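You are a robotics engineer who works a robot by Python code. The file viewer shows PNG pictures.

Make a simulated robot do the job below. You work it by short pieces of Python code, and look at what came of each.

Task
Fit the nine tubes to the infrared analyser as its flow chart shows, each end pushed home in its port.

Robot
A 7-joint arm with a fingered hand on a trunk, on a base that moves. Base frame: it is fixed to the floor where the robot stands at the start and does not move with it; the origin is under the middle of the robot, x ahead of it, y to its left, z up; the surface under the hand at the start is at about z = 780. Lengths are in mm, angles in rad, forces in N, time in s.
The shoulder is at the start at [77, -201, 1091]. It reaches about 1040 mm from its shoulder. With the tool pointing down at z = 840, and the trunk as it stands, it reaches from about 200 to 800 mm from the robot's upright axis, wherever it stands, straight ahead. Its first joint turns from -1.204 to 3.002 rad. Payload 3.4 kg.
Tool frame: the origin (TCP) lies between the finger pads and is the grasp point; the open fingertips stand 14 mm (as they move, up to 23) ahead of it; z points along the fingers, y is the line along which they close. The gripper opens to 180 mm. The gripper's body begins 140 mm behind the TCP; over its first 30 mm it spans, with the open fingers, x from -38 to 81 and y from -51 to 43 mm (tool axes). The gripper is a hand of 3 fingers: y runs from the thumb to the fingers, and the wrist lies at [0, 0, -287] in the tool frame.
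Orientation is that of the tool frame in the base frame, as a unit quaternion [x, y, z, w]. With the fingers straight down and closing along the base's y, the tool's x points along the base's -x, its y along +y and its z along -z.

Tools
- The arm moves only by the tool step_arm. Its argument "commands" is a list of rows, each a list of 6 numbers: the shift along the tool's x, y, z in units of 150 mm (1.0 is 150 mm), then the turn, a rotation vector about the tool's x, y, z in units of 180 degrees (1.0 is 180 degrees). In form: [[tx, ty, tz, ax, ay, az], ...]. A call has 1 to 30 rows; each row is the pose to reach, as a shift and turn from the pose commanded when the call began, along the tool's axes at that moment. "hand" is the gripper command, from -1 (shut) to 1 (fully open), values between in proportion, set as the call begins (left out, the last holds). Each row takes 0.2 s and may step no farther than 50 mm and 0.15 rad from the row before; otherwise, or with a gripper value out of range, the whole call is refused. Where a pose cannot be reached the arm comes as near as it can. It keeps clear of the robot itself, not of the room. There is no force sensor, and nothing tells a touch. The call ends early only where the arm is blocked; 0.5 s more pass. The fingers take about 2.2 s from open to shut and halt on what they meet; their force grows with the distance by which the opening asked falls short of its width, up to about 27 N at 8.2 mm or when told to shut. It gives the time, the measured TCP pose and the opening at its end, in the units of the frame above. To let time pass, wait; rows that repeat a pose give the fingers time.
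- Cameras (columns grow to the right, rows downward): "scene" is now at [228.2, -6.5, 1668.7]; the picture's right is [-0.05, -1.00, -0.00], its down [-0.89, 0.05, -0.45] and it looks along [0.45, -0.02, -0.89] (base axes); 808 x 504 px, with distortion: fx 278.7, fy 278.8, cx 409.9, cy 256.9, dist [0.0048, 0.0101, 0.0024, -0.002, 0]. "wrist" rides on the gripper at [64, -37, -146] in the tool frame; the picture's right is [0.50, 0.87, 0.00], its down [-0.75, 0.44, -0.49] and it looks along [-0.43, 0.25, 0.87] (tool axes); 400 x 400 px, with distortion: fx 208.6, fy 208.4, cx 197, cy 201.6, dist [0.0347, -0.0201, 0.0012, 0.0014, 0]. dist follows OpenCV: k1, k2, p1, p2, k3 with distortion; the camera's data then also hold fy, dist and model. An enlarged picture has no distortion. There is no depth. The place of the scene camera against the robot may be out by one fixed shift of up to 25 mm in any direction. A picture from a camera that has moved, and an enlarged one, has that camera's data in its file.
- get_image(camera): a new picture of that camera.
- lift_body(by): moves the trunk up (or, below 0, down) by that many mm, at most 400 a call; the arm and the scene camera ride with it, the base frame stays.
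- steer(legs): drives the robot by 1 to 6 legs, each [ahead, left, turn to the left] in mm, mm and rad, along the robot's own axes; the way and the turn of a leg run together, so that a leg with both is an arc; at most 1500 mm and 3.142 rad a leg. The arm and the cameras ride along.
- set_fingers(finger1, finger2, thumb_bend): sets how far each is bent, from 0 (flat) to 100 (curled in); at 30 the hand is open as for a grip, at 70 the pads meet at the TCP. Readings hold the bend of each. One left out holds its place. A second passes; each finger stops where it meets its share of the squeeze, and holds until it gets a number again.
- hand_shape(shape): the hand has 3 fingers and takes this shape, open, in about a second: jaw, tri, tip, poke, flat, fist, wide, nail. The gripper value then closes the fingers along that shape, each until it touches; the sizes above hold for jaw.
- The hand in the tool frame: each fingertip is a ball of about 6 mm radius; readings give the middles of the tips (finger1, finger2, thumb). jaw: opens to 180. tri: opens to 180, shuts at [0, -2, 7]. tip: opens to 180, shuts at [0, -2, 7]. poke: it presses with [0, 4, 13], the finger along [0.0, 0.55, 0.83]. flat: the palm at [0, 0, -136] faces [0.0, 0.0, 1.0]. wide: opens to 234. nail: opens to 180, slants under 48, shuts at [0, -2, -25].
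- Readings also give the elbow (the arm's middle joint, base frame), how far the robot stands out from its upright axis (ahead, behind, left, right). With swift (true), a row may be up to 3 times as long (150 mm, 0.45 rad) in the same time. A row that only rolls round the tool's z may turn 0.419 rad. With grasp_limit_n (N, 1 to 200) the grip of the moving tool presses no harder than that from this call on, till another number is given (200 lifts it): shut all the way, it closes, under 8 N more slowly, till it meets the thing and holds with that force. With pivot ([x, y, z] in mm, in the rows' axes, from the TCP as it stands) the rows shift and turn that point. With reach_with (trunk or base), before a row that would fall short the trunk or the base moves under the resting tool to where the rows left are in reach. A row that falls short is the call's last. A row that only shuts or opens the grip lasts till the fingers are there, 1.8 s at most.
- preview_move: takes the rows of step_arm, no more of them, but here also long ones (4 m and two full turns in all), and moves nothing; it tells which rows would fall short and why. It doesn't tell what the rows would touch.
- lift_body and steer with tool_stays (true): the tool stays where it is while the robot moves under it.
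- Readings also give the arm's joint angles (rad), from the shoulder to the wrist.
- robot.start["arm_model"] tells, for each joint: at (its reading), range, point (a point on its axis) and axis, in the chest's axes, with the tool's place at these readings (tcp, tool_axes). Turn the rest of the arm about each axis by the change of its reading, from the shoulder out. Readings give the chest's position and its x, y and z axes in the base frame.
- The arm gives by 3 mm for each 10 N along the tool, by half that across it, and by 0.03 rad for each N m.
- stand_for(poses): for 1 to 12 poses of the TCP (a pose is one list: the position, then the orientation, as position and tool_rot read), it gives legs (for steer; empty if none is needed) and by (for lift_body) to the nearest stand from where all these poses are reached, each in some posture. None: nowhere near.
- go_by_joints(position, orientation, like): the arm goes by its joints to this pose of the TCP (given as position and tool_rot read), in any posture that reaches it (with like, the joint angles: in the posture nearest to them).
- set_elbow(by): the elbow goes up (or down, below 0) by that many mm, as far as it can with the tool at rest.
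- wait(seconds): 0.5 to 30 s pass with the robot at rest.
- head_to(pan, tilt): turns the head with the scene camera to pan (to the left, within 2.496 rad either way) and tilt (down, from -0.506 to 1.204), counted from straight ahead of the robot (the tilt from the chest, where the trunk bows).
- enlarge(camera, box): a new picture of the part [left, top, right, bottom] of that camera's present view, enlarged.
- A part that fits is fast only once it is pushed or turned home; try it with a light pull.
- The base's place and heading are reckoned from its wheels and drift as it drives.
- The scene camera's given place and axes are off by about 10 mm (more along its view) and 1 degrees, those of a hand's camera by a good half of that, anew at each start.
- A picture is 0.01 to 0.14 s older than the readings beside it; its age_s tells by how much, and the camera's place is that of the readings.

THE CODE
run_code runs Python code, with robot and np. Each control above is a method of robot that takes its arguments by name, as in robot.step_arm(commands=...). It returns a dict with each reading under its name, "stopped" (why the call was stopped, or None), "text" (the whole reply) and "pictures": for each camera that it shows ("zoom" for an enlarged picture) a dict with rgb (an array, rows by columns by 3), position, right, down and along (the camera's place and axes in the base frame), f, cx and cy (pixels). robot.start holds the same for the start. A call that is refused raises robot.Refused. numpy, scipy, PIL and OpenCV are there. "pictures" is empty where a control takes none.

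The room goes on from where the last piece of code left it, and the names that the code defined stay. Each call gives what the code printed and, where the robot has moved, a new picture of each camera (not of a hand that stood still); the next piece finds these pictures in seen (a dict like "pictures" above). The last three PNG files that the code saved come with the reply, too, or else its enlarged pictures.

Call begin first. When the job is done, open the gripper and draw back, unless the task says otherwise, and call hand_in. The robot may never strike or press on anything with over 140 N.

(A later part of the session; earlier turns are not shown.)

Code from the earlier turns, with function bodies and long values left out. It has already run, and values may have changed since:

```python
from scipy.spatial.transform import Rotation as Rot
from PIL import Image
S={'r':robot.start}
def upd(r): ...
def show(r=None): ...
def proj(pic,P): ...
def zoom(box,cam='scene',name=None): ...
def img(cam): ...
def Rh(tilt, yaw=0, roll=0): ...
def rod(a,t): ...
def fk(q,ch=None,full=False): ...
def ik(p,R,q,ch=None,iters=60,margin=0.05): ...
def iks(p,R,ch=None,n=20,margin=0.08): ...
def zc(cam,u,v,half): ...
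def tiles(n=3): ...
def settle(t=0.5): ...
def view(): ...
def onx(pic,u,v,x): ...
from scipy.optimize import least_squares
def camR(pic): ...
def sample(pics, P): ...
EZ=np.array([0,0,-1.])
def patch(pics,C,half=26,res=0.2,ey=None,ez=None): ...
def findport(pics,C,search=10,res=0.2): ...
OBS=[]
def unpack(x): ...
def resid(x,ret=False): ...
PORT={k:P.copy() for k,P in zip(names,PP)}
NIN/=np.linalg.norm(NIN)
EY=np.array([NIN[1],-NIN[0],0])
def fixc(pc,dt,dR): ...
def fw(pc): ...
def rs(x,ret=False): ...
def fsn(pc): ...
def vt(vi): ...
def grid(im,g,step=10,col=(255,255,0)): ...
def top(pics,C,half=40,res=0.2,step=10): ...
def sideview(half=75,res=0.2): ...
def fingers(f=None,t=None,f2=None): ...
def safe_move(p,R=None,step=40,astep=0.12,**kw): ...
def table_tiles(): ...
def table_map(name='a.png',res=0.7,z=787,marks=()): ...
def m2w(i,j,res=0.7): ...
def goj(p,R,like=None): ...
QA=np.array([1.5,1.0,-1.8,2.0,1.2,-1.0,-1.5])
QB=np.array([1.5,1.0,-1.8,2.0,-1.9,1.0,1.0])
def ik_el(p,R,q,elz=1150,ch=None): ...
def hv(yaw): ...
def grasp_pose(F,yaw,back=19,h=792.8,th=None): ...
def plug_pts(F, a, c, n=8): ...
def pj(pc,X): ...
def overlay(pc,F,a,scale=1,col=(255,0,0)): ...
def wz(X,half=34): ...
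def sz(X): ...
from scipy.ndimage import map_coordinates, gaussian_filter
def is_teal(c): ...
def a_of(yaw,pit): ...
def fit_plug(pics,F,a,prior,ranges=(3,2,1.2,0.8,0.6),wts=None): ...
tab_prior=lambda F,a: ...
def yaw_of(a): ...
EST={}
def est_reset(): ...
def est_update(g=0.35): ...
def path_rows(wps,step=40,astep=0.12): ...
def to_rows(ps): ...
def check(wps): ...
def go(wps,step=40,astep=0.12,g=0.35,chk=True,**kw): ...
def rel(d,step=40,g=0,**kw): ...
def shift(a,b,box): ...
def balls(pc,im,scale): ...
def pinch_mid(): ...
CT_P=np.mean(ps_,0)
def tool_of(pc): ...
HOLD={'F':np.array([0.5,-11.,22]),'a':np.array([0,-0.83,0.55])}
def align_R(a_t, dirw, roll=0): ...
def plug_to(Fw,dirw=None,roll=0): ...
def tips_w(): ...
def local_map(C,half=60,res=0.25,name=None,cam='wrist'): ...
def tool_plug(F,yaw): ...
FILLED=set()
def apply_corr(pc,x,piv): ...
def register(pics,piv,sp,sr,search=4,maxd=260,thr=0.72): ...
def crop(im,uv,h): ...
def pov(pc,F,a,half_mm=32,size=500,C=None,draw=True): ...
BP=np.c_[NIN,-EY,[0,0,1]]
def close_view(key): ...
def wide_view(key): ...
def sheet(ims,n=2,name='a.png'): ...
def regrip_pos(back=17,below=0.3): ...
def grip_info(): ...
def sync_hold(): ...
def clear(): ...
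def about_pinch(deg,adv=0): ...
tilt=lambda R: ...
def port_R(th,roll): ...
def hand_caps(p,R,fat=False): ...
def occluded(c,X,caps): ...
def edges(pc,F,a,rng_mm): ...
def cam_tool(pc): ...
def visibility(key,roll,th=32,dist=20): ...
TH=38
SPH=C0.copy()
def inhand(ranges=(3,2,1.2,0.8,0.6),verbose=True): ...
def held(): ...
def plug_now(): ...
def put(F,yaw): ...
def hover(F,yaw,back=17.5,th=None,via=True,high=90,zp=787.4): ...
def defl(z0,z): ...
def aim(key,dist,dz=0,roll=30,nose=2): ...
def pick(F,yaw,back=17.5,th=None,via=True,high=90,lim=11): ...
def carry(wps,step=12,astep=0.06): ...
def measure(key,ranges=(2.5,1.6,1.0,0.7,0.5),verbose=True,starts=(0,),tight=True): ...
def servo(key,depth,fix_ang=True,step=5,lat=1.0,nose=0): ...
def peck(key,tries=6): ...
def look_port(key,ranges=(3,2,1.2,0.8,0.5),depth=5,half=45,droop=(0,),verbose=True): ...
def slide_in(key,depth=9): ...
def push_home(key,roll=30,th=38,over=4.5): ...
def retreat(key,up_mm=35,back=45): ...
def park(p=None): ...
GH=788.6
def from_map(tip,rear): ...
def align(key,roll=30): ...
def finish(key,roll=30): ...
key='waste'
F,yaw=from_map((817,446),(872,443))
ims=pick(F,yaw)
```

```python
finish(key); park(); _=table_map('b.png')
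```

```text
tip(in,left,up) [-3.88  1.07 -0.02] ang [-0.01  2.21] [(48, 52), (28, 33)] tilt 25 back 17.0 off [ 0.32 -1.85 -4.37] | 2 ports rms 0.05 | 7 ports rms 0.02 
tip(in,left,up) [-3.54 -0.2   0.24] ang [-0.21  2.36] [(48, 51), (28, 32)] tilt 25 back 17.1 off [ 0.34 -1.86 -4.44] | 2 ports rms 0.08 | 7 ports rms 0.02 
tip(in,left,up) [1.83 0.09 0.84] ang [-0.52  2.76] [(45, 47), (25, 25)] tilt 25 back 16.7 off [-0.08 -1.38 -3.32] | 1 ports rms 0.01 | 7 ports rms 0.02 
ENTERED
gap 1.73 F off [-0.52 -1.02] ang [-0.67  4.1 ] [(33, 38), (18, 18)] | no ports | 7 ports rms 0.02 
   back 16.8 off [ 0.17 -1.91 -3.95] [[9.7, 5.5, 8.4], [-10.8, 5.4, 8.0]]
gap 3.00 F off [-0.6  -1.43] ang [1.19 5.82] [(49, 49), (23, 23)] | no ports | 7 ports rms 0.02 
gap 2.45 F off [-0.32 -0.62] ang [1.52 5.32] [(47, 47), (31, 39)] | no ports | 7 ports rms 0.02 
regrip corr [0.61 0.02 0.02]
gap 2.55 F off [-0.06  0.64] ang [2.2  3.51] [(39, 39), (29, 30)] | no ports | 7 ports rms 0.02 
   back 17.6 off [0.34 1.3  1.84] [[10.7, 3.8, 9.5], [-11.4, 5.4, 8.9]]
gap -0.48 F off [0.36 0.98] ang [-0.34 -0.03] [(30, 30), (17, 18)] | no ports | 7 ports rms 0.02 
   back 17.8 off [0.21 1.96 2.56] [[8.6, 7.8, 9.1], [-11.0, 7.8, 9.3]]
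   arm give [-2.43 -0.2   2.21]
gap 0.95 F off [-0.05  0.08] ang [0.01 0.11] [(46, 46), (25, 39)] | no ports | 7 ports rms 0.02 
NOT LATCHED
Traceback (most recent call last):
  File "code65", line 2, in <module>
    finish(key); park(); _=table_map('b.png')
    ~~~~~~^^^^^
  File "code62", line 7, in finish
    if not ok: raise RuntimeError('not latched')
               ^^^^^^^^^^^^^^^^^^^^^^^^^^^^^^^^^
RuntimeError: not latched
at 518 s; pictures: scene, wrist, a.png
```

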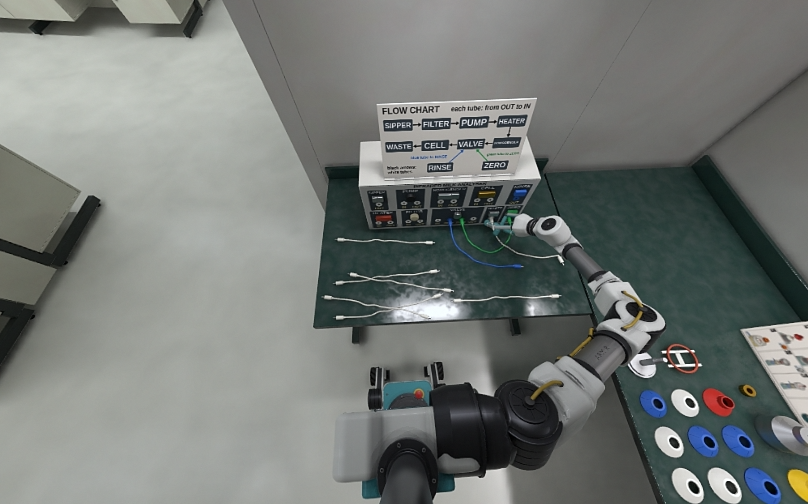

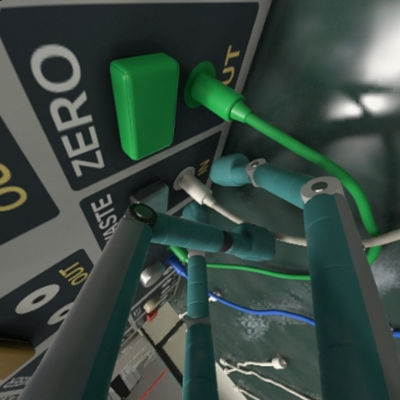

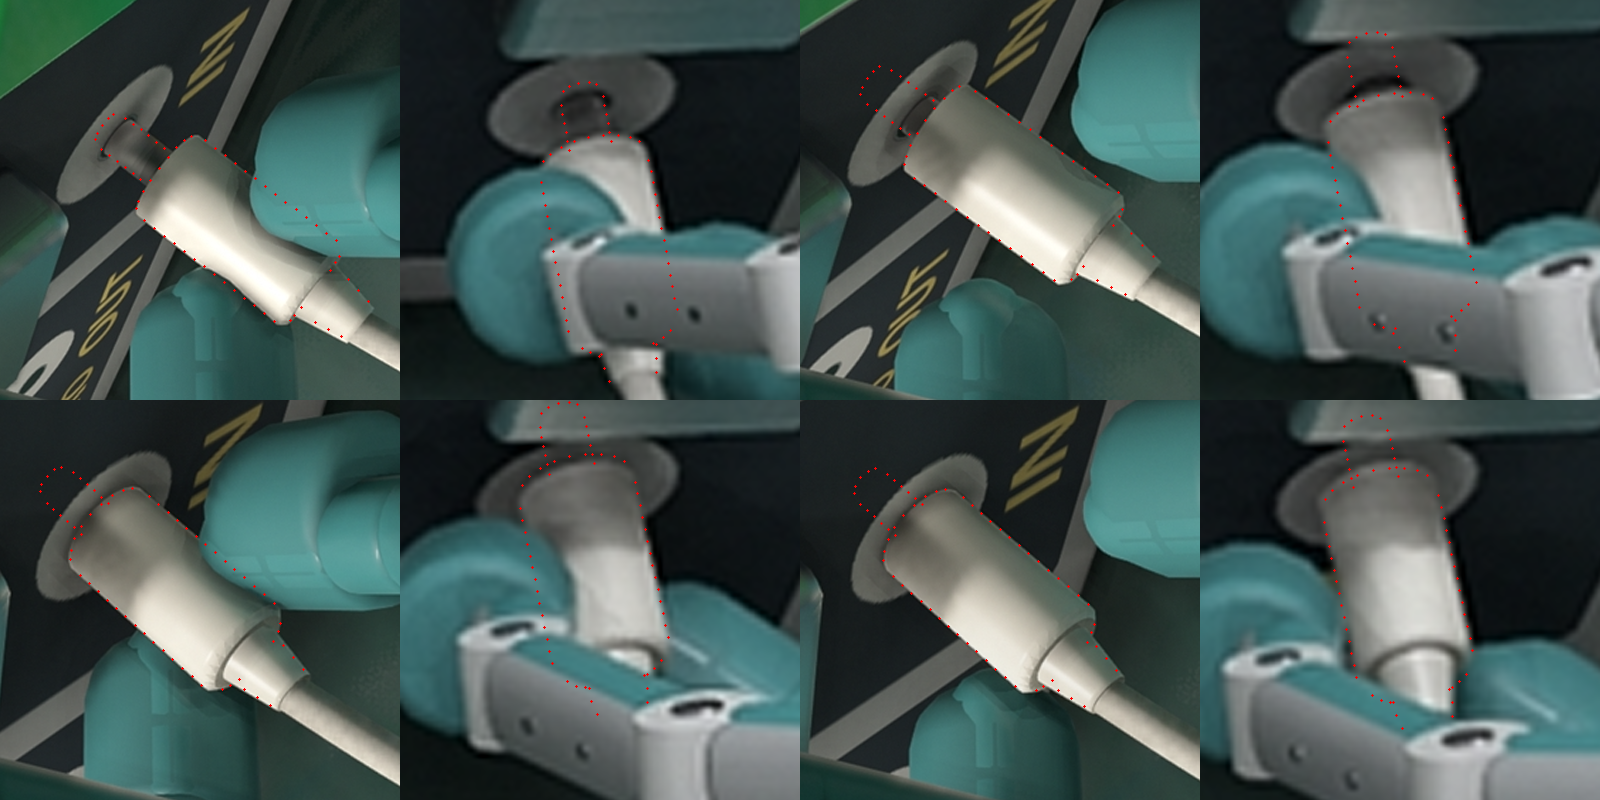

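```python
def ring_edges(pc,C,r=12.4,rng=2.0,n=48,xo=0.0):
    th=np.linspace(0,2*np.pi,n,endpoint=False); U=np.cos(th)[:,None]*EY+np.sin(th)[:,None]*EZ
    t=np.arange(-rng,rng+1e-6,0.08); Pw=C+NIN*xo+U[:,None,:]*(r+t)[None,:,None]
    im,ok=sample([pc],Pw); v=gaussian_filter(im.max(2),(0,2)); g=-np.gradient(v,axis=1); k=g.argmax(1)
    i=np.arange(n); inn=v[i,np.maximum(k-10,0)]; out=v[i,np.minimum(k+10,len(t)-1)]
    oc=im[i,np.minimum(k+12,len(t)-1)]
    good=ok.all(1)&(k>3)&(k<len(t)-4)&(inn>out*1.35+5)&~is_teal(im[i,np.maximum(k-10,0)])&(oc.max(1)<80)
    return U[good],r+t[k[good]],Pw[i,k][good]
# ring radius and plane from the calibration views
A_,b_=[],[]
for vi,k,xy,sc_ in OBS:
    for pc in vt(vi):
        uv=pj(pc,PORT[k])[0]
        if 60<uv[0]<340 and 60<uv[1]<340:
            U,rr,_=ring_edges(pc,PORT[k]); v=PORT[k]-pc['position']; s=(v-NIN*(v@NIN))/(v@NIN)
            for u,r_ in zip(U,rr): A_.append([1,-(u@s)]);b_.append(r_)
A_,b_=np.array(A_),np.array(b_); sol_=least_squares(lambda x:A_@x-b_,[12.4,0],loss='cauchy',f_scale=0.1).x; print(len(b_),sol_,np.median(np.abs(A_@sol_-b_)))
RINGR,RINGX=sol_
def ring_register(pics,key,sp=1.0):
    C=PORT[key]; x=np.zeros(6); pc0=pics[0]; n=0
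    for rng in (4,2,1.2):
        pc=apply_corr(pc0,x,C); U,rr,Pw=ring_edges(pc,C,RINGR,rng,72,RINGX); n=len(U)
        if n<12: return pics,'ring: few'
        D=Pw-pc['position']; D/=np.linalg.norm(D,axis=1)[:,None]
        def res(y):
            o=pc0['position']+y; X=o+D*(((C+NIN*RINGX-o)@NIN)/(D@NIN))[:,None]-C-NIN*RINGX
            e=np.linalg.norm(X,axis=1)-RINGR; return np.r_[np.sign(e)*np.sqrt(np.log1p((e/(0.12*rng))**2))*1.5,y/sp]
        x[:3]=least_squares(res,x[:3]).x
    return [apply_corr(pc,x,C) for pc in pics],'ring %d %s'%(n,x[:3])
def look_port(key,ranges=(3,2,1.2,0.8,0.5),depth=5,half=45,droop=(0,),verbose=True):
    port=PORT[key]; zf=wz(port-NIN*16,half)
    was=key in FILLED; FILLED.add(key)
    (zf,),tw=ring_register([zf],key)
    zs=sz(port+[-15,0,20]); (zs,),xs_,ts=register([zs],port,3,0.002,search=5,maxd=330)
    if xs_ is None or ts.startswith('no') or int(ts.split()[0])<3: (zs,),ts=ring_register([zs],key,3)
    if not was: FILLED.discard(key)
    p,R=tool_of(zf); zf['caps']=zs['caps']=hand_caps(p,R)
    def pr(F,a):
        X=F-a*((F-port)@NIN)/(a@NIN)-port; return np.r_[X/0.3,(a-NIN)/0.12]
    best=None
    for dp in np.atleast_1d(depth):
        for dr in droop:
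            a0=NIN+np.array([0,0,np.tan(np.radians(dr))]); a0/=np.linalg.norm(a0)
            F,a,qq=fit_plug([zf,zs],port+a0*(dp-11),a0,pr,ranges,wts=[1,0.7])
            if best is None or qq[0][0]+qq[1][0]>best[2][0][0]+best[2][1][0]: best=(F,a,qq)
    F,a,qq=best; ang=np.degrees((BP.T@a)[1:])
    S['m']=dict(F=F,a=a,p=p,R=R,pics=[zf,zs],qq=qq,gap=(port-F)@NIN,ang=ang)
    if verbose: print('gap %.2f'%((port-F)@NIN),'F off',(BP.T@(F-port))[1:],'ang',ang,qq,'|',tw,'|',ts[:17])
    return wide_view(key)
ims=[look_port(key,depth=[9,11])]; retreat(key); settle(); ims.append(look_port(key,depth=[9,11])); sheet(ims)
```

```text
3200 [12.22  0.3 ] 0.1063987409334084
gap 0.08 F off [-0.    0.04] ang [ 0.33 -0.11] [(37, 37), (26, 31)] | ring 57 [ 1.11 -0.02 -0.  ] | 7 ports rms 0.02 
gap 0.11 F off [-0.09  0.01] ang [-0.2  -0.28] [(36, 36), (39, 40)] | ring 59 [ 0.8  -0.96 -1.16] | 7 ports rms 0.03
at 520 s; pictures: scene, wrist, a.png
```

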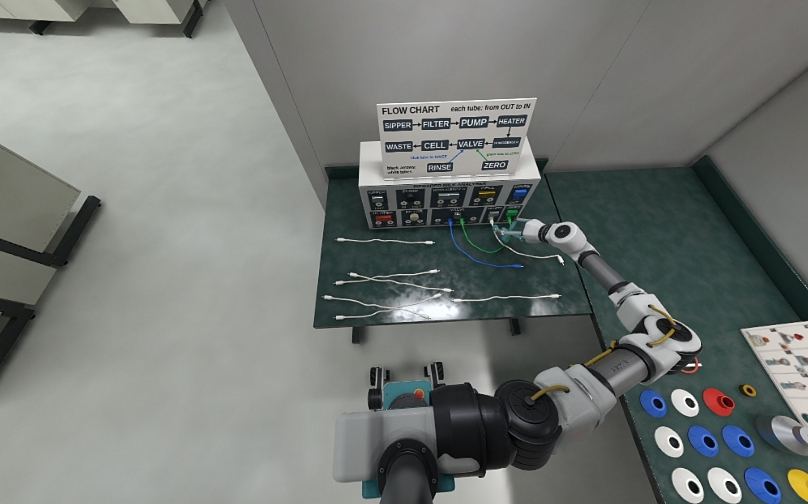

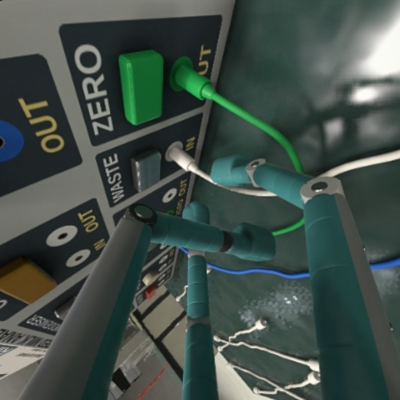

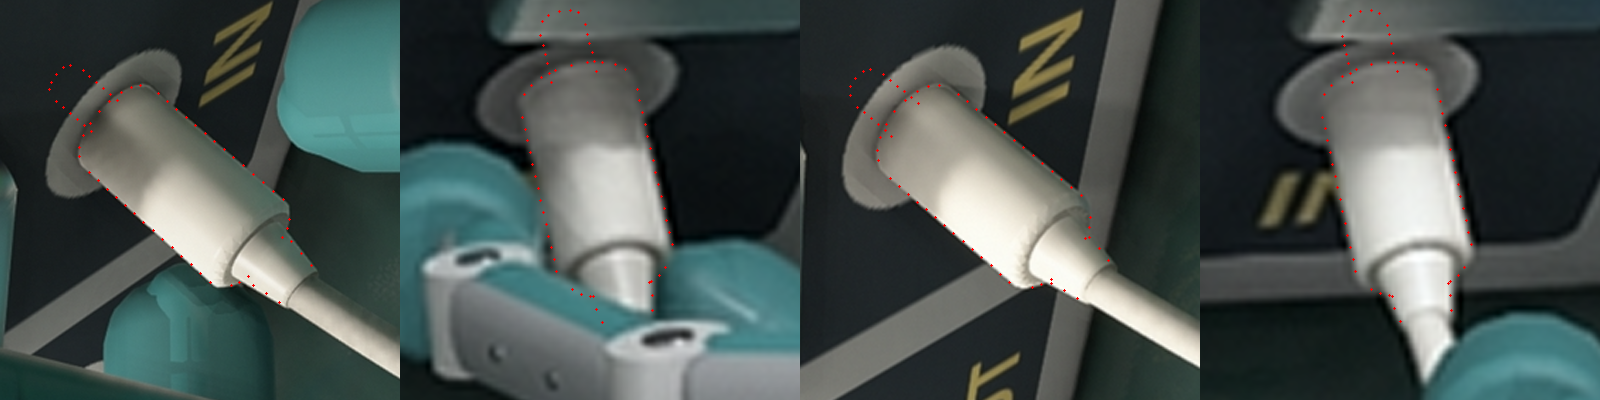

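```python
DY={'v':0}
def grasp_pose(F,yaw,back=19,h=792.8,th=None):
    R=Rh(TH if th is None else th,yaw+DY['v']); c=np.array(F,float)-hv(yaw)*back; c[2]=h
    return c-R@SPH,R
key='valve_out'
F,yaw=from_map((735,227),(681,221)); print(F,yaw)
DY['v']=9; pg,Rg=grasp_pose(F,yaw,17.5,GH)
go([(np.array([540,-120,960.]),Rh(38,-20))],g=0.6)
wps=[(np.array([540,100,930.]),Rg),(pg+[0,0,90],Rg),(pg,Rg)]
print(check(wps)); q,ok=ik_el(pg,Rg,QB,1150); print(ok,q,fk(q,full=True)[2].round())
```

```text
[602.37 116.95 787.4 ] -96.3401917459098
every row is in reach
True [ 1.33  0.01 -1.65  0.65 -2.21  1.71  2.22] [[ -23.  132. 1256.]
 [ -23.   57. 1256.]
 [  88.   56. 1225.]
 [ 348.   85. 1152.]
 [ 453.  126. 1119.]
 [ 596.  309. 1025.]
 [ 598.  276.  982.]]
at 522 s; pictures: scene, wrist
```

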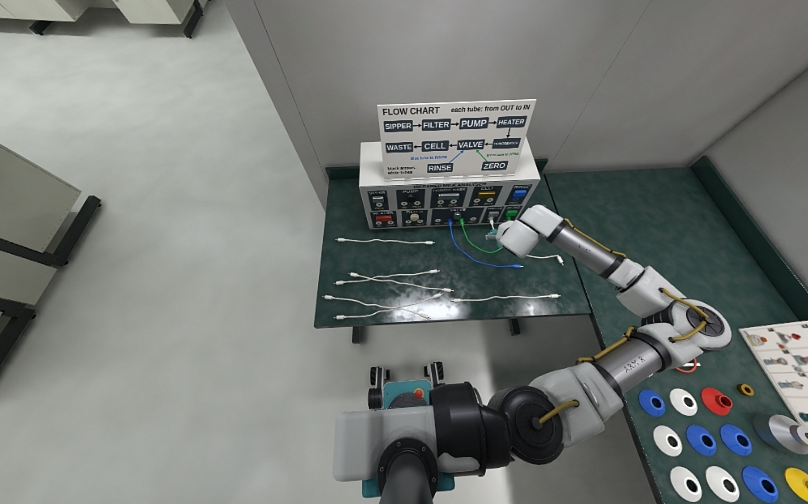

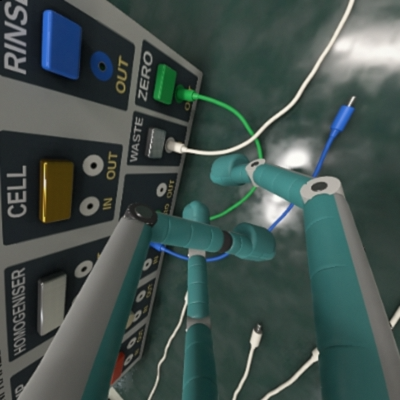

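```python
go([(np.array([540,pg[1],900.]),Rg)],g=0.6); settle(); show()
pts=fk(np.array(S['r']['joint angles']),full=True)[2]; print(pts[5])
z=fsn(zoom([330,140,520,290])); Image.fromarray(top([z],pts[5],160,0.4,20)).save('a.png')
```

```text
t 525.6
position [539.1, 133.2, 897.9]
tool_rot [-0.024, 0.945, -0.327, 0.008]
grip_width 50.1
bend [64.0, 64.0, 100.0]
fingertips [[16.8, 9.2, 6.8], [-17.2, 10.1, 6.5], [-0.3, 53.9, -37.4]]
joint angles [1.623, 0.185, -1.897, 1.185, -1.822, 1.82, 2.503]
elbow [361.6, 20.8, 1248.4]
robot x, y, heading [-49.1, 262.5, -0.004]
trunk travel left (down, up) [-359.0, 183.0]
[ 526.65  311.3  1127.98]
at 526 s; pictures: scene, wrist, a.png
```

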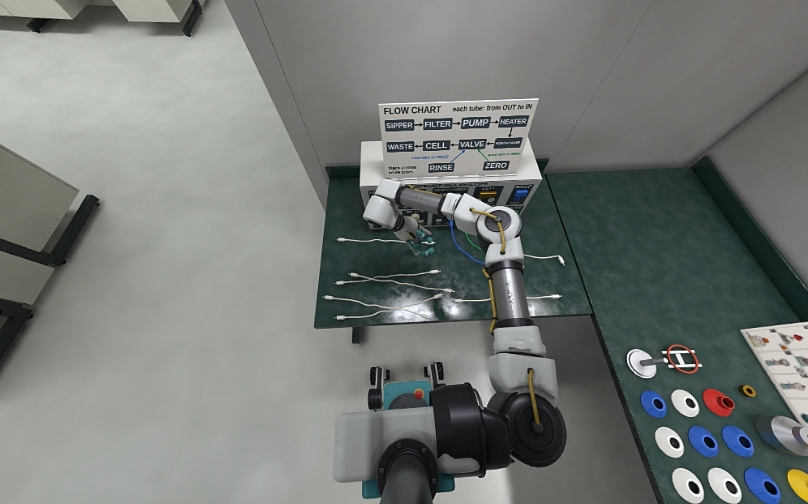

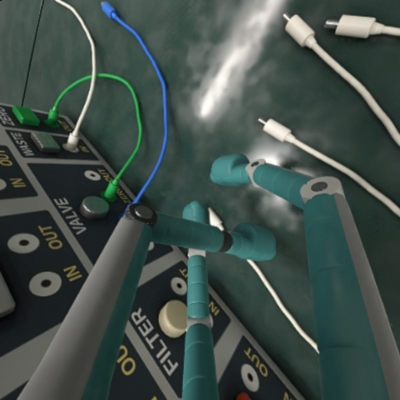

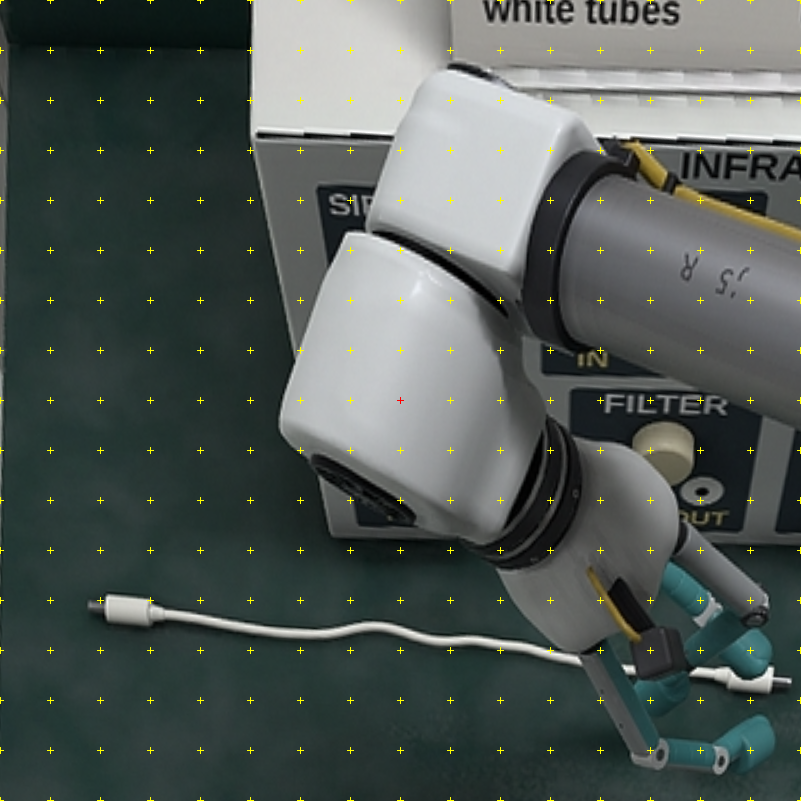

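```python
q=np.array(S['r']['joint angles']); _,_,pts,axs=fk(q,full=True); print('j6 axis',axs[5],'j5 axis',axs[4],pts[4],pts[5])
t=(pts[5]-pts[4]); off=(pts[4]+axs[4]*(t@axs[4])-pts[5]); print('offset to j5 axis along j6',off@axs[5]); SG=np.sign(off@axs[5])
print('top edge',onx(z,*pj(z,pts[5]+np.array([(400-132)*0.4,(400-300)*0.4,0]))[0],690))
def arm_clear(q):
    p,R,pts,axs=fk(q,full=True); W=pts[5]; j6=axs[5]*SG; 
    segs=[(W-j6*15,W+j6*95,55),(W+j6*90,W+j6*90-axs[4]*np.sign(axs[4]@(pts[5]-pts[4]))*250,48),(W,p-R[:,2]*165,52),(p+R@CT_P,p+R@(CT_P+[0,0,-15]),24),(pts[3],pts[3],95)]
    da=dt_=1e9
    for a,b,r in segs:
        X=a+np.linspace(0,1,8)[:,None]*(b-a)
        for lo,hi in (([672,-262,700],[1000,400,1052]),([725,-200,1040],[900,400,1400])):
            dd=np.linalg.norm(np.maximum(np.maximum(np.array(lo)-X,X-np.array(hi)),0),axis=1).min()-r; da=min(da,dd)
        dt_=min(dt_,X[:,2].min()-r-780)
    return round(da),round(dt_)
print('now',arm_clear(q))
for nm,Q in (('A',QA),('B',QB)):
    for P_,R_ in [(pg,Rg),(PORT['valve_out']-NIN*25,port_R(33,30)),(PORT['valve_out']-NIN*25,port_R(33,20))]:
        q,ok=ik_el(P_,R_,Q,1180); print(nm,ok,q,arm_clear(q))
```

```text
j6 axis [-0.82  0.43 -0.37] j5 axis [ 0.54  0.79 -0.28] [ 450.77   91.55 1221.26] [ 526.65  311.3  1127.98]
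offset to j5 axis along j6 -66.33323302670196
top edge [ 690.    360.52 1063.72]
now (65, 200)
A True [ 1.46  0.03 -2.08  1.09  1.35 -1.63 -0.47] (7, 97)
A True [ 1.26  1.09 -1.64  1.6   1.54 -0.46 -2.53] (40, 118)
A True [ 1.27  1.08 -1.68  1.67  1.17 -0.55 -2.25] (40, 128)
B True [ 1.44 -0.01 -1.98  0.65 -1.87  1.61  2.27] (-33, 97)
B True [ 1.29  1.06 -1.8   1.24 -0.81  0.45 -0.22] (40, 118)
B True [ 1.29  1.05 -1.67  1.28 -1.36  0.54  0.19] (40, 128)
at 526 s; pictures: none, as the robot has not moved
```

```python
def flip(Q,p=(400,30,1030),R=None):
    R=Rh(38,-50) if R is None else R
    go([(np.array([min(EST['p'][0],500),EST['p'][1],max(EST['p'][2],960)]),None),(np.array(p,float),R)],g=0.6)
    q,ok=ik_el(p,R,Q,1200); print(ok,q)
    r=upd(robot.go_by_joints(position=[float(a) for a in p],orientation=[float(a) for a in Rot.from_matrix(R).as_quat()],like=[float(a) for a in q])); settle(); est_reset(); print(r['joint angles'],r['elbow'])
flip(QA)
def path_clear(wps):
    q=np.array(S['r']['joint angles']); out=[]
    for p,R in path_rows(wps,30,0.12):
        q,ok=ik(p,R,q,iters=20,margin=0.0); out.append(arm_clear(q))
    out=np.array(out); return out.min(0),q
wps=[(np.array([540,pg[1],900.]),Rg),(pg+[0,0,60],Rg),(pg,Rg),(pg+[-30,-30,70],Rh(38,-70)),(np.array([590,-20,890.]),Rh(38,-35)),(PORT['valve_out']-NIN*70+[0,0,30],port_R(33,15)),(PORT['valve_out']-NIN*25+[0,0,10],port_R(33,30))]
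print(check(wps),path_clear(wps))
```

```text
False [ 1.82  0.75 -1.83  2.46  1.29 -1.96 -0.58]
[2.478, 0.412, -2.466, 2.234, -1.639, 1.272, 2.414] [227.8, -74.2, 1514.6]
every row is in reach (array([-33,  97]), array([ 1.41,  1.06, -1.97,  1.28, -0.68,  0.41, -0.27]))
at 530 s; pictures: scene, wrist
```

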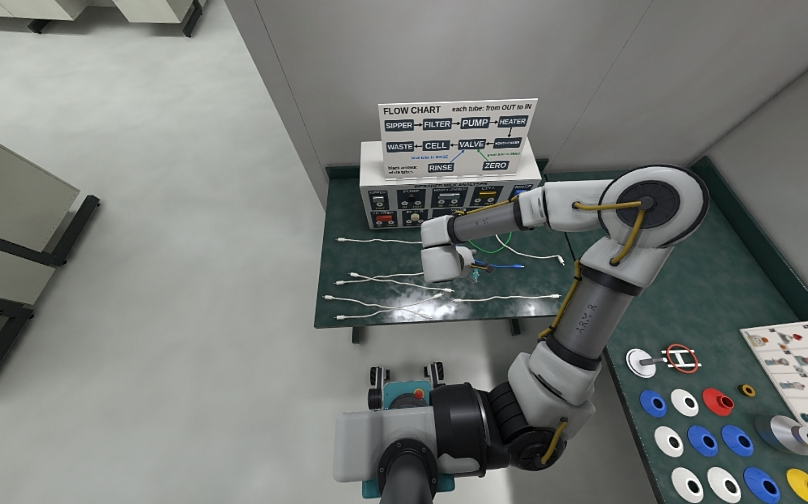

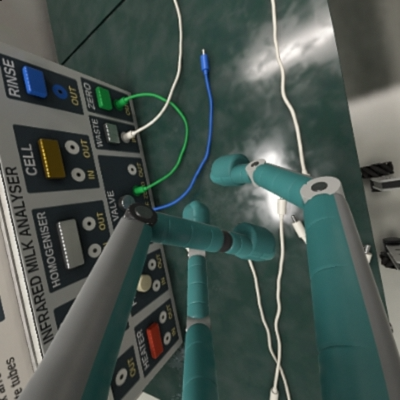

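```python
for p_,yw in (((480,-100,960),-20),((460,-200,980),-20),((450,-250,980),-40),((480,-100,960),0)):
    for Q in (QA,QB):
        q,ok=ik_el(p_,Rh(38,yw),Q,1200); print(p_,yw,ok,q,arm_clear(q))
```

```text
(480, -100, 960) -20 True [ 1.09  1.38 -1.4   2.44  0.58 -1.37 -1.61] (238, 258)
(480, -100, 960) -20 True [ 0.97  1.35 -0.95  2.18 -2.29  1.37  1.17] (238, 258)
(460, -200, 980) -20 True [ 2.3   1.67 -2.52  2.39  0.7  -1.2  -1.87] (261, 278)
(460, -200, 980) -20 True [ 2.56  1.67 -2.52  2.1  -2.14  1.19  0.91] (261, 278)
(450, -250, 980) -40 True [ 1.65  1.59 -1.9   2.34  0.69 -1.35 -1.53] (253, 278)
(450, -250, 980) -40 True [ 1.76  1.56 -1.75  2.06 -2.21  1.33  1.28] (253, 278)
(480, -100, 960) 0 True [ 0.1   1.46 -0.37  2.42  0.7  -1.07 -2.08] (233, 258)
(480, -100, 960) 0 True [ 0.26  1.43 -0.26  2.12 -2.09  1.07  0.67] (233, 258)
at 530 s; pictures: none, as the robot has not moved
```

```python
def flip(Q,p=(480,-100,975),R=None):
    R=Rh(38,-20) if R is None else R
    go([(np.array([min(EST['p'][0],500),EST['p'][1],max(EST['p'][2],960)]),None),(np.array(p,float),R)],g=0.6)
    q,ok=ik_el(p,R,Q,1200); print(ok,q)
    r=upd(robot.go_by_joints(position=[float(a) for a in p],orientation=[float(a) for a in Rot.from_matrix(R).as_quat()],like=[float(a) for a in q])); settle(); est_reset(); print(r['joint angles'],r['elbow'])
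flip(QA)
print(check(wps),path_clear(wps))
```

```text
True [ 1.03  1.36 -1.29  2.45  0.62 -1.42 -1.63]
[1.056, 1.379, -1.285, 2.471, 0.642, -1.429, -1.63] [72.9, -310.9, 1200.6]
every row is in reach (array([ 8, 97]), array([ 1.64,  1.05, -2.12,  1.62,  1.72, -0.3 , -2.53]))
at 540 s; pictures: scene, wrist
```

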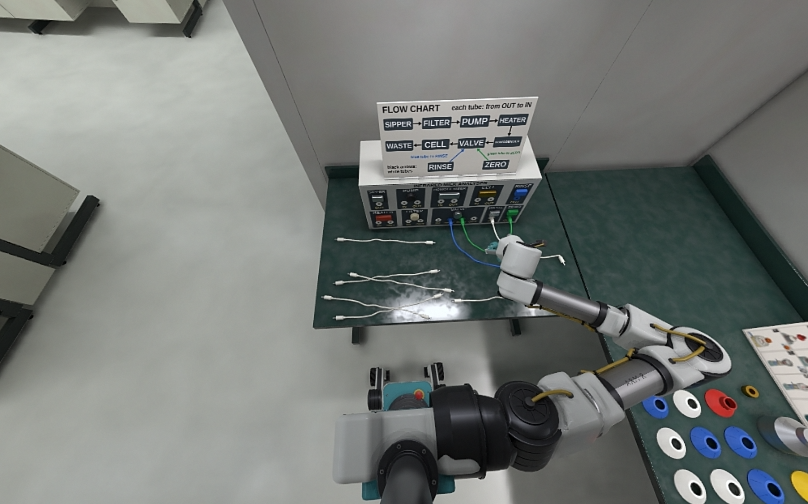

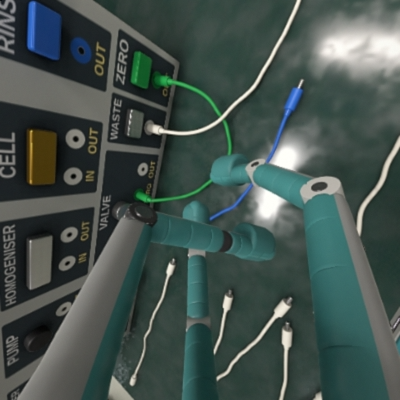

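```python
_check0=check
def check(wps):
    txt=_check0(wps)
    if 'every row' in txt:
        c,_=path_clear(wps)
        if c[0]<3 or c[1]<25: return 'arm too close %s'%c
    return txt
go([(np.array([540,pg[1],900.]),Rg)],g=0.6); settle(); print(S['r']['joint angles'],arm_clear(np.array(S['r']['joint angles'])))
ims=pick(F,yaw,high=60); DY['v']=0
carry([plug_to([555,95,850],hv(-92)),plug_to([520,20,875],hv(-85)),plug_to([545,-60,880],hv(-55)),aim(key,55,30,roll=15)]); ims.append(inhand()); sheet(ims,4,'b.png')
sheet(align(key)); show()
```

```text
[1.569, 0.246, -1.861, 1.602, 1.353, -1.915, -0.258] (90, 201)
plug [603.55 114.59 785.59] yaw -97.5 pitch 1.8 [(52, 55)] moved [ 1.17 -2.35 -1.81]
at table: shift [-0.49  0.75 -0.58] [(53, 57)] z meas/cmd 799.6/798.7 finger defl [0.03 0.03] [ 0.04 -0.  ]
inhand F [ 2.69 -6.15 20.63] a [ 0.08 -0.82  0.57] tilt 34.8 back 15.9 off [-0.4  -1.22 -1.69] [(45, 50)] [[12.3, 6.1, 10.9], [-10.4, 5.2, 8.8]]
inhand F [ 3.41 -7.61 18.64] a [ 0.14 -0.91  0.4 ] tilt 23.6 back 16.6 off [-0.72 -1.25 -2.57] [(46, 52)] [[10.3, 7.2, 9.7], [-9.6, 5.2, 9.1]]
tip(in,left,up) [-20.96  -0.03  -0.87] ang [-1.54  1.74] [(45, 45), (23, 32)] tilt 26 back 17.0 off [-0.05 -1.81 -4.12] | 1 ports rms 0.01 | 9 ports rms 0.02 
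tip(in,left,up) [-7.23 -2.06  1.87] ang [-2.26  2.57] [(43, 44), (17, 32)] tilt 25 back 16.9 off [ 0.08 -1.88 -4.62] | 1 ports rms 0.00 | 9 ports rms 0.03 
t 568.4
position [650.9, -69.8, 844.4]
tool_rot [0.663, -0.658, -0.022, -0.355]
grip_width 52.3
bend [66.0, 68.0, 100.0]
fingertips [[10.3, 7.2, 9.7], [-9.0, 5.2, 7.9], [-0.3, 53.9, -37.4]]
joint angles [1.391, 1.079, -1.674, 1.496, 1.946, -0.644, -3.0]
elbow [182.1, -264.2, 1197.2]
robot x, y, heading [-49.1, 262.5, -0.004]
trunk travel left (down, up) [-352.0, 190.0]
at 569 s; pictures: scene, wrist, b.png, a.png
```

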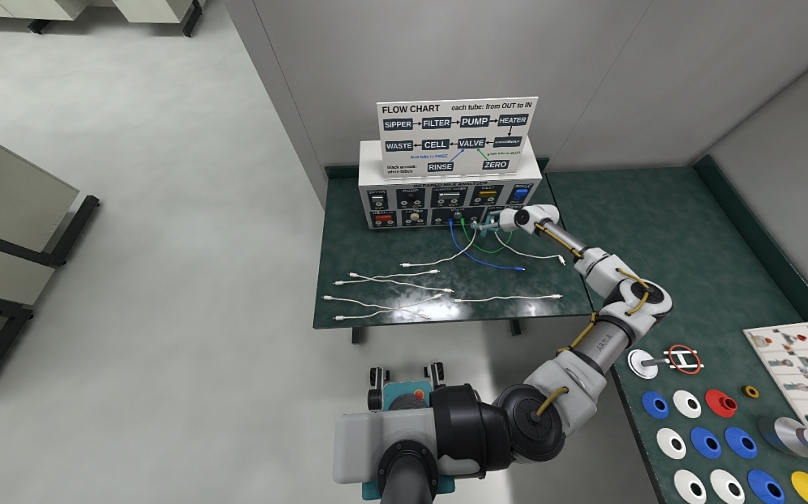

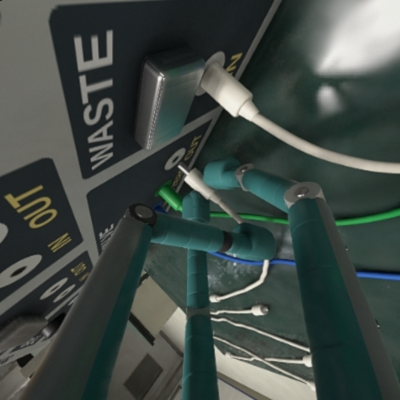

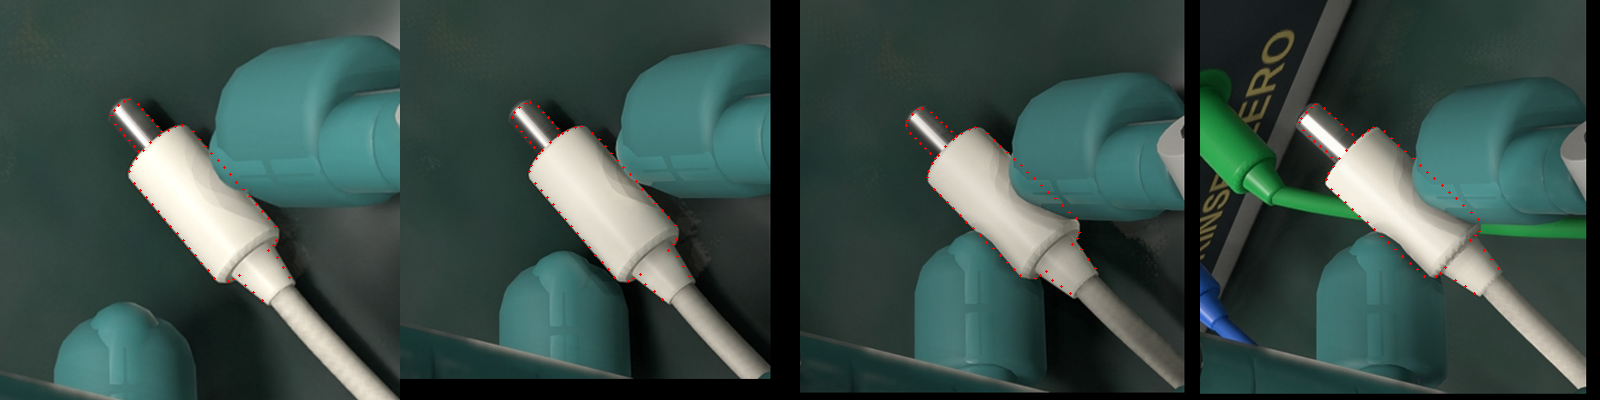

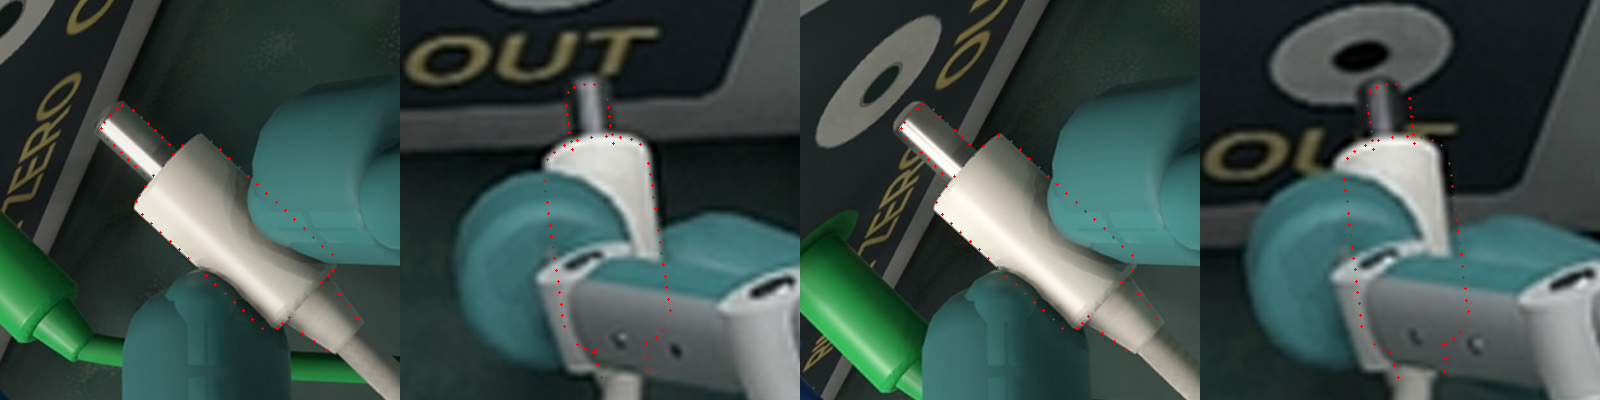

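```python
def fit_stereo(pics,F,a,prior,rayv,ranges,wts=(1,1.0),ss=1.5):
    x=np.r_[F,np.arctan2(a[1],a[0]),np.arcsin(a[2]/np.linalg.norm(a)),0,0,0]
    for rg in ranges:
        a=a_of(*x[3:5]);E=[edges(pc,x[:3]-rayv*x[5]*(i==0),a,rg) for i,pc in enumerate(pics)]
        def res(y,ret=False):
            out=[];aa=a_of(*y[3:5])
            for i,(pc,(e,n,ppm,ok,tg),w) in enumerate(zip(pics,E,wts)):
                X,_,tg2=plug_pts(y[:3]-rayv*y[5]*(i==0),aa,pc['position'])
                if len(X)!=len(e): out.append(np.ones(ok.sum())*5); continue
                r=(((pj(pc,X)-e)*n).sum(1)/ppm+y[6+i])[ok]; ww=np.where(np.isin(tg[ok],(1,4)),0.7,1.0)
                out.append(r if ret else np.sign(r)*np.sqrt(np.log1p((r/(0.15+0.12*rg))**2))*w*2*ww)
            return out if ret else np.r_[np.concatenate(out),prior(y[:3]-rayv*y[5],aa),y[5]/ss,y[6]/0.05,y[7]/0.12]
        x=least_squares(res,x,x_scale=[1,1,1,.05,.05,1,.1,.1],max_nfev=15).x
    rr=res(x,True)
    return x[:3],a_of(*x[3:5]),[(int((np.abs(r)<0.35).sum()),len(r)) for r in rr],x[5]
def measure(key,ranges=(2.5,1.6,1.0,0.7,0.5),verbose=True,starts=(0,),tight=True):
    port=PORT[key]; w0=fw(img('wrist')); p,R=tool_of(w0)
    Fw=p+R@HOLD['F']; uv=proj(w0,Fw-R@HOLD['a']*9); near=np.linalg.norm(Fw-port)<21
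    zf=fw(zc('wrist',uv[0],uv[1],42))
    if near: (zf,),tw=ring_register([zf],key)
    if not near or tw=='ring: few':
        zwide=fw(zoom([50,30,270,250],'wrist')); (zf,zwide),xw,tw=register([zf,zwide],port,0.8,0.002,maxd=170)
    p,R=tool_of(zf)
    zs=sz(port+[-15,0,20]); (zs,),xs_,ts=register([zs],port,3,0.002,search=5,maxd=330)
    if ts.startswith('no') or int(ts.split()[0])<3: (zs,),ts=ring_register([zs],key,3)
    pics=[zf,zs]; zf['caps']=zs['caps']=hand_caps(p,R)
    m=p+R@pinch_mid(); F0=p+R@HOLD['F']; a0=R@HOLD['a']; rayv=port-zf['position']; rayv/=np.linalg.norm(rayv)
    def pr(F,a):
        d=m-F; d=R.T@(d-a*(d@a))-HOLD['off']; return np.r_[d/(np.array([0.7,0.8,0.8]) if tight else 2.0),(a-a0)/0.1]
    best=None
    for s in starts:
        r_=fit_stereo(pics,F0-NIN*s,a0,pr,rayv,ranges); sc=r_[2][0][0]+r_[2][1][0]
        if best is None or sc>best[0]: best=(sc,r_)
    F,a,qq,s=best[1]; p=p+rayv*s; m=m+rayv*s; zf['position']=zf['position']+rayv*s
    tip=F+a*11; e=BP.T@(tip-port); ang=np.degrees((BP.T@a)[1:]); d=m-F; off=R.T@(d-a*(d@a))
    HOLD['F'],HOLD['a']=R.T@(F-p),R.T@a; HOLD['off']=0.6*HOLD['off']+0.4*off
    if verbose: print('tip',e,'ang',ang,qq,'tilt %.0f back %.1f s %.1f'%(tilt(R),-d@a,s),'off',off,'|',tw[:8],'|',ts[:8])
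    S['m']=dict(F=F,a=a,p=p,R=R,e=e,ang=ang,pics=pics,qq=qq,gap=(port-F)@NIN); S['mim']=np.hstack([pov(pc,F,a,28,400,F-a*6) for pc in pics])
    return e,ang
est_update(0.5); go([aim(key,8,roll=20,nose=3)],step=5,astep=0.04); settle(); print(S['r']['joint angles'])
measure(key,(3.5,2.5,1.6,1,0.7,0.5)); i1=S['mim']; servo(key,-6,fix_ang=0.5,nose=3); measure(key); sheet([i1,S['mim']]); print(S['r']['joint angles'])
```

```text
[1.477, 1.07, -1.799, 1.627, 1.581, -0.642, -2.691]
tip [-8.56  0.56 -0.39] ang [-0.33  3.4 ] [(46, 46), (31, 38)] tilt 25 back 16.8 s 0.9 off [-0.26 -1.7  -4.02] | ring 72  | 9 ports 
tip [-6.46  0.03  0.05] ang [-0.71  2.93] [(45, 45), (23, 34)] tilt 25 back 16.8 s 0.0 off [-0.27 -1.75 -4.2 ] | ring 72  | 9 ports 
[1.478, 1.059, -1.794, 1.609, 1.604, -0.656, -2.707]
at 579 s; pictures: scene, wrist, a.png
```

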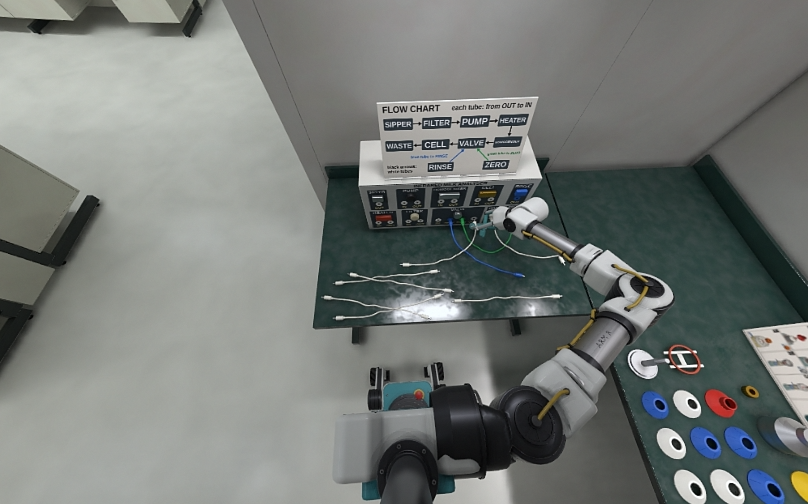

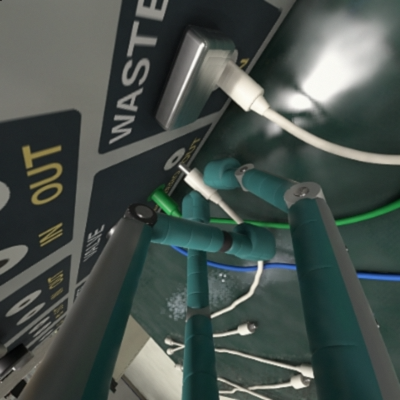

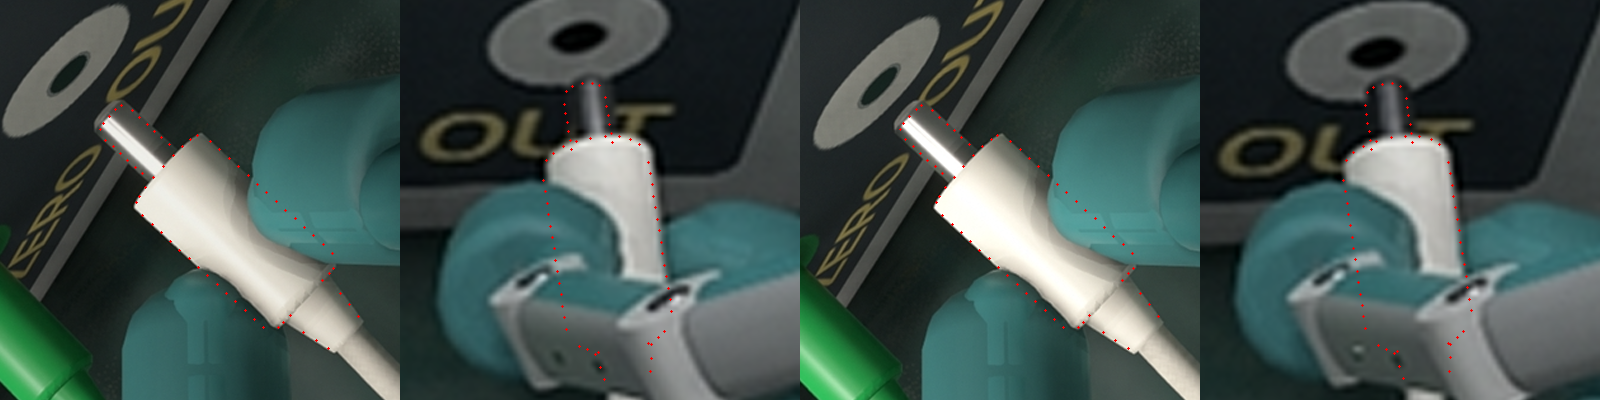

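```python
print(arm_clear(np.array(S['r']['joint angles'])))
finish(key,20); flip(QB); park(); _=table_map('b.png')
```

```text
(22, 151)
tip [-1.85 -0.14  0.33] ang [-0.64  2.87] [(44, 44), (29, 37)] tilt 25 back 16.8 s 0.0 off [-0.36 -1.74 -4.14] | ring 66  | 9 ports 
tip [ 0.58 -1.85  1.65] ang [-3.8  5.9] [(42, 42), (26, 28)] tilt 25 back 16.3 s -0.1 off [ 0.22 -1.67 -5.21] | ring 67  | 8 ports 
blocked; retry
tip [-3.16 -0.77  1.05] ang [-0.73  2.89] [(34, 39), (14, 29)] tilt 25 back 17.1 s 0.0 off [-0.37 -1.88 -4.49] | ring 66  | 9 ports 
tip [-4.11 -0.35 -1.37] ang [-2.67  1.08] [(37, 38), (18, 31)] tilt 25 back 16.7 s 1.2 off [-0.05 -1.6  -3.71] | ring 69  | 9 ports 
tip [-3.14 -0.21  1.01] ang [-2.63  1.08] [(38, 39), (17, 32)] tilt 25 back 16.7 s -0.0 off [-0.05 -1.6  -3.71] | ring 67  | 9 ports 
tip [-2.77 -0.25  0.15] ang [-2.63  1.04] [(40, 42), (16, 30)] tilt 25 back 16.7 s 0.0 off [-0.05 -1.6  -3.71] | ring 66  | 9 ports 
tip [ 0.77 -0.13 -0.17] ang [-4.79  6.34] [(44, 45), (18, 20)] tilt 25 back 16.6 s 1.2 off [-0.1  -1.62 -5.08] | ring 66  | 8 ports 
ENTERED
gap 5.77 F off [ 0.36 -0.71] ang [-2.41  5.6 ] [(34, 35), (15, 19)] | ring 66 [1.07 0.33 0.03] | 8 ports rms 0.02 
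   back 15.0 off [-0.26 -2.77 -6.21] [[9.3, 9.7, 8.2], [-9.1, 6.4, 8.0]]
gap 6.11 F off [ 0.39 -0.89] ang [-2.24  4.96] [(53, 54), (22, 32)] | ring 66 [ 0.19  1.21 -0.29] | 8 ports rms 0.03 
gap 5.83 F off [ 0.57 -1.07] ang [-4.38  7.08] [(51, 51), (43, 51)] | ring 59 [ 0.26 -0.35  0.23] | 8 ports rms 0.02 
regrip corr [ 1.02  2.33 -1.68]
gap 3.32 F off [ 0.27 -0.44] ang [-2.23  3.67] [(42, 42), (39, 42)] | ring 58 [-0.46  0.82  0.12] | 8 ports rms 0.02 
   back 19.1 off [-0.16  0.48  0.73] [[10.7, 4.3, 8.7], [-10.0, 3.1, 7.9]]
gap 0.05 F off [-0.01  0.03] ang [-0.2   0.13] [(32, 32), (29, 33)] | ring 57 [ 0.72  0.84 -0.29] | 8 ports rms 0.02 
   back 18.6 off [-0.23  1.2   1.57] [[11.0, 6.0, 9.3], [-9.9, 5.6, 8.1]]
   arm give [-3.51 -0.84  1.36]
gap 0.07 F off [-0.05  0.06] ang [-0.1   0.03] [(38, 38), (39, 40)] | ring 57 [ 0.77 -1.06 -1.07] | 8 ports rms 0.03 
LATCHED
True [ 1.09  1.35 -1.02  2.19 -2.24  1.4   1.17]
[1.108, 1.36, -1.016, 2.21, -2.229, 1.415, 1.175] [85.6, -307.8, 1203.5]
at 615 s; pictures: scene, wrist, a.png, b.png
```

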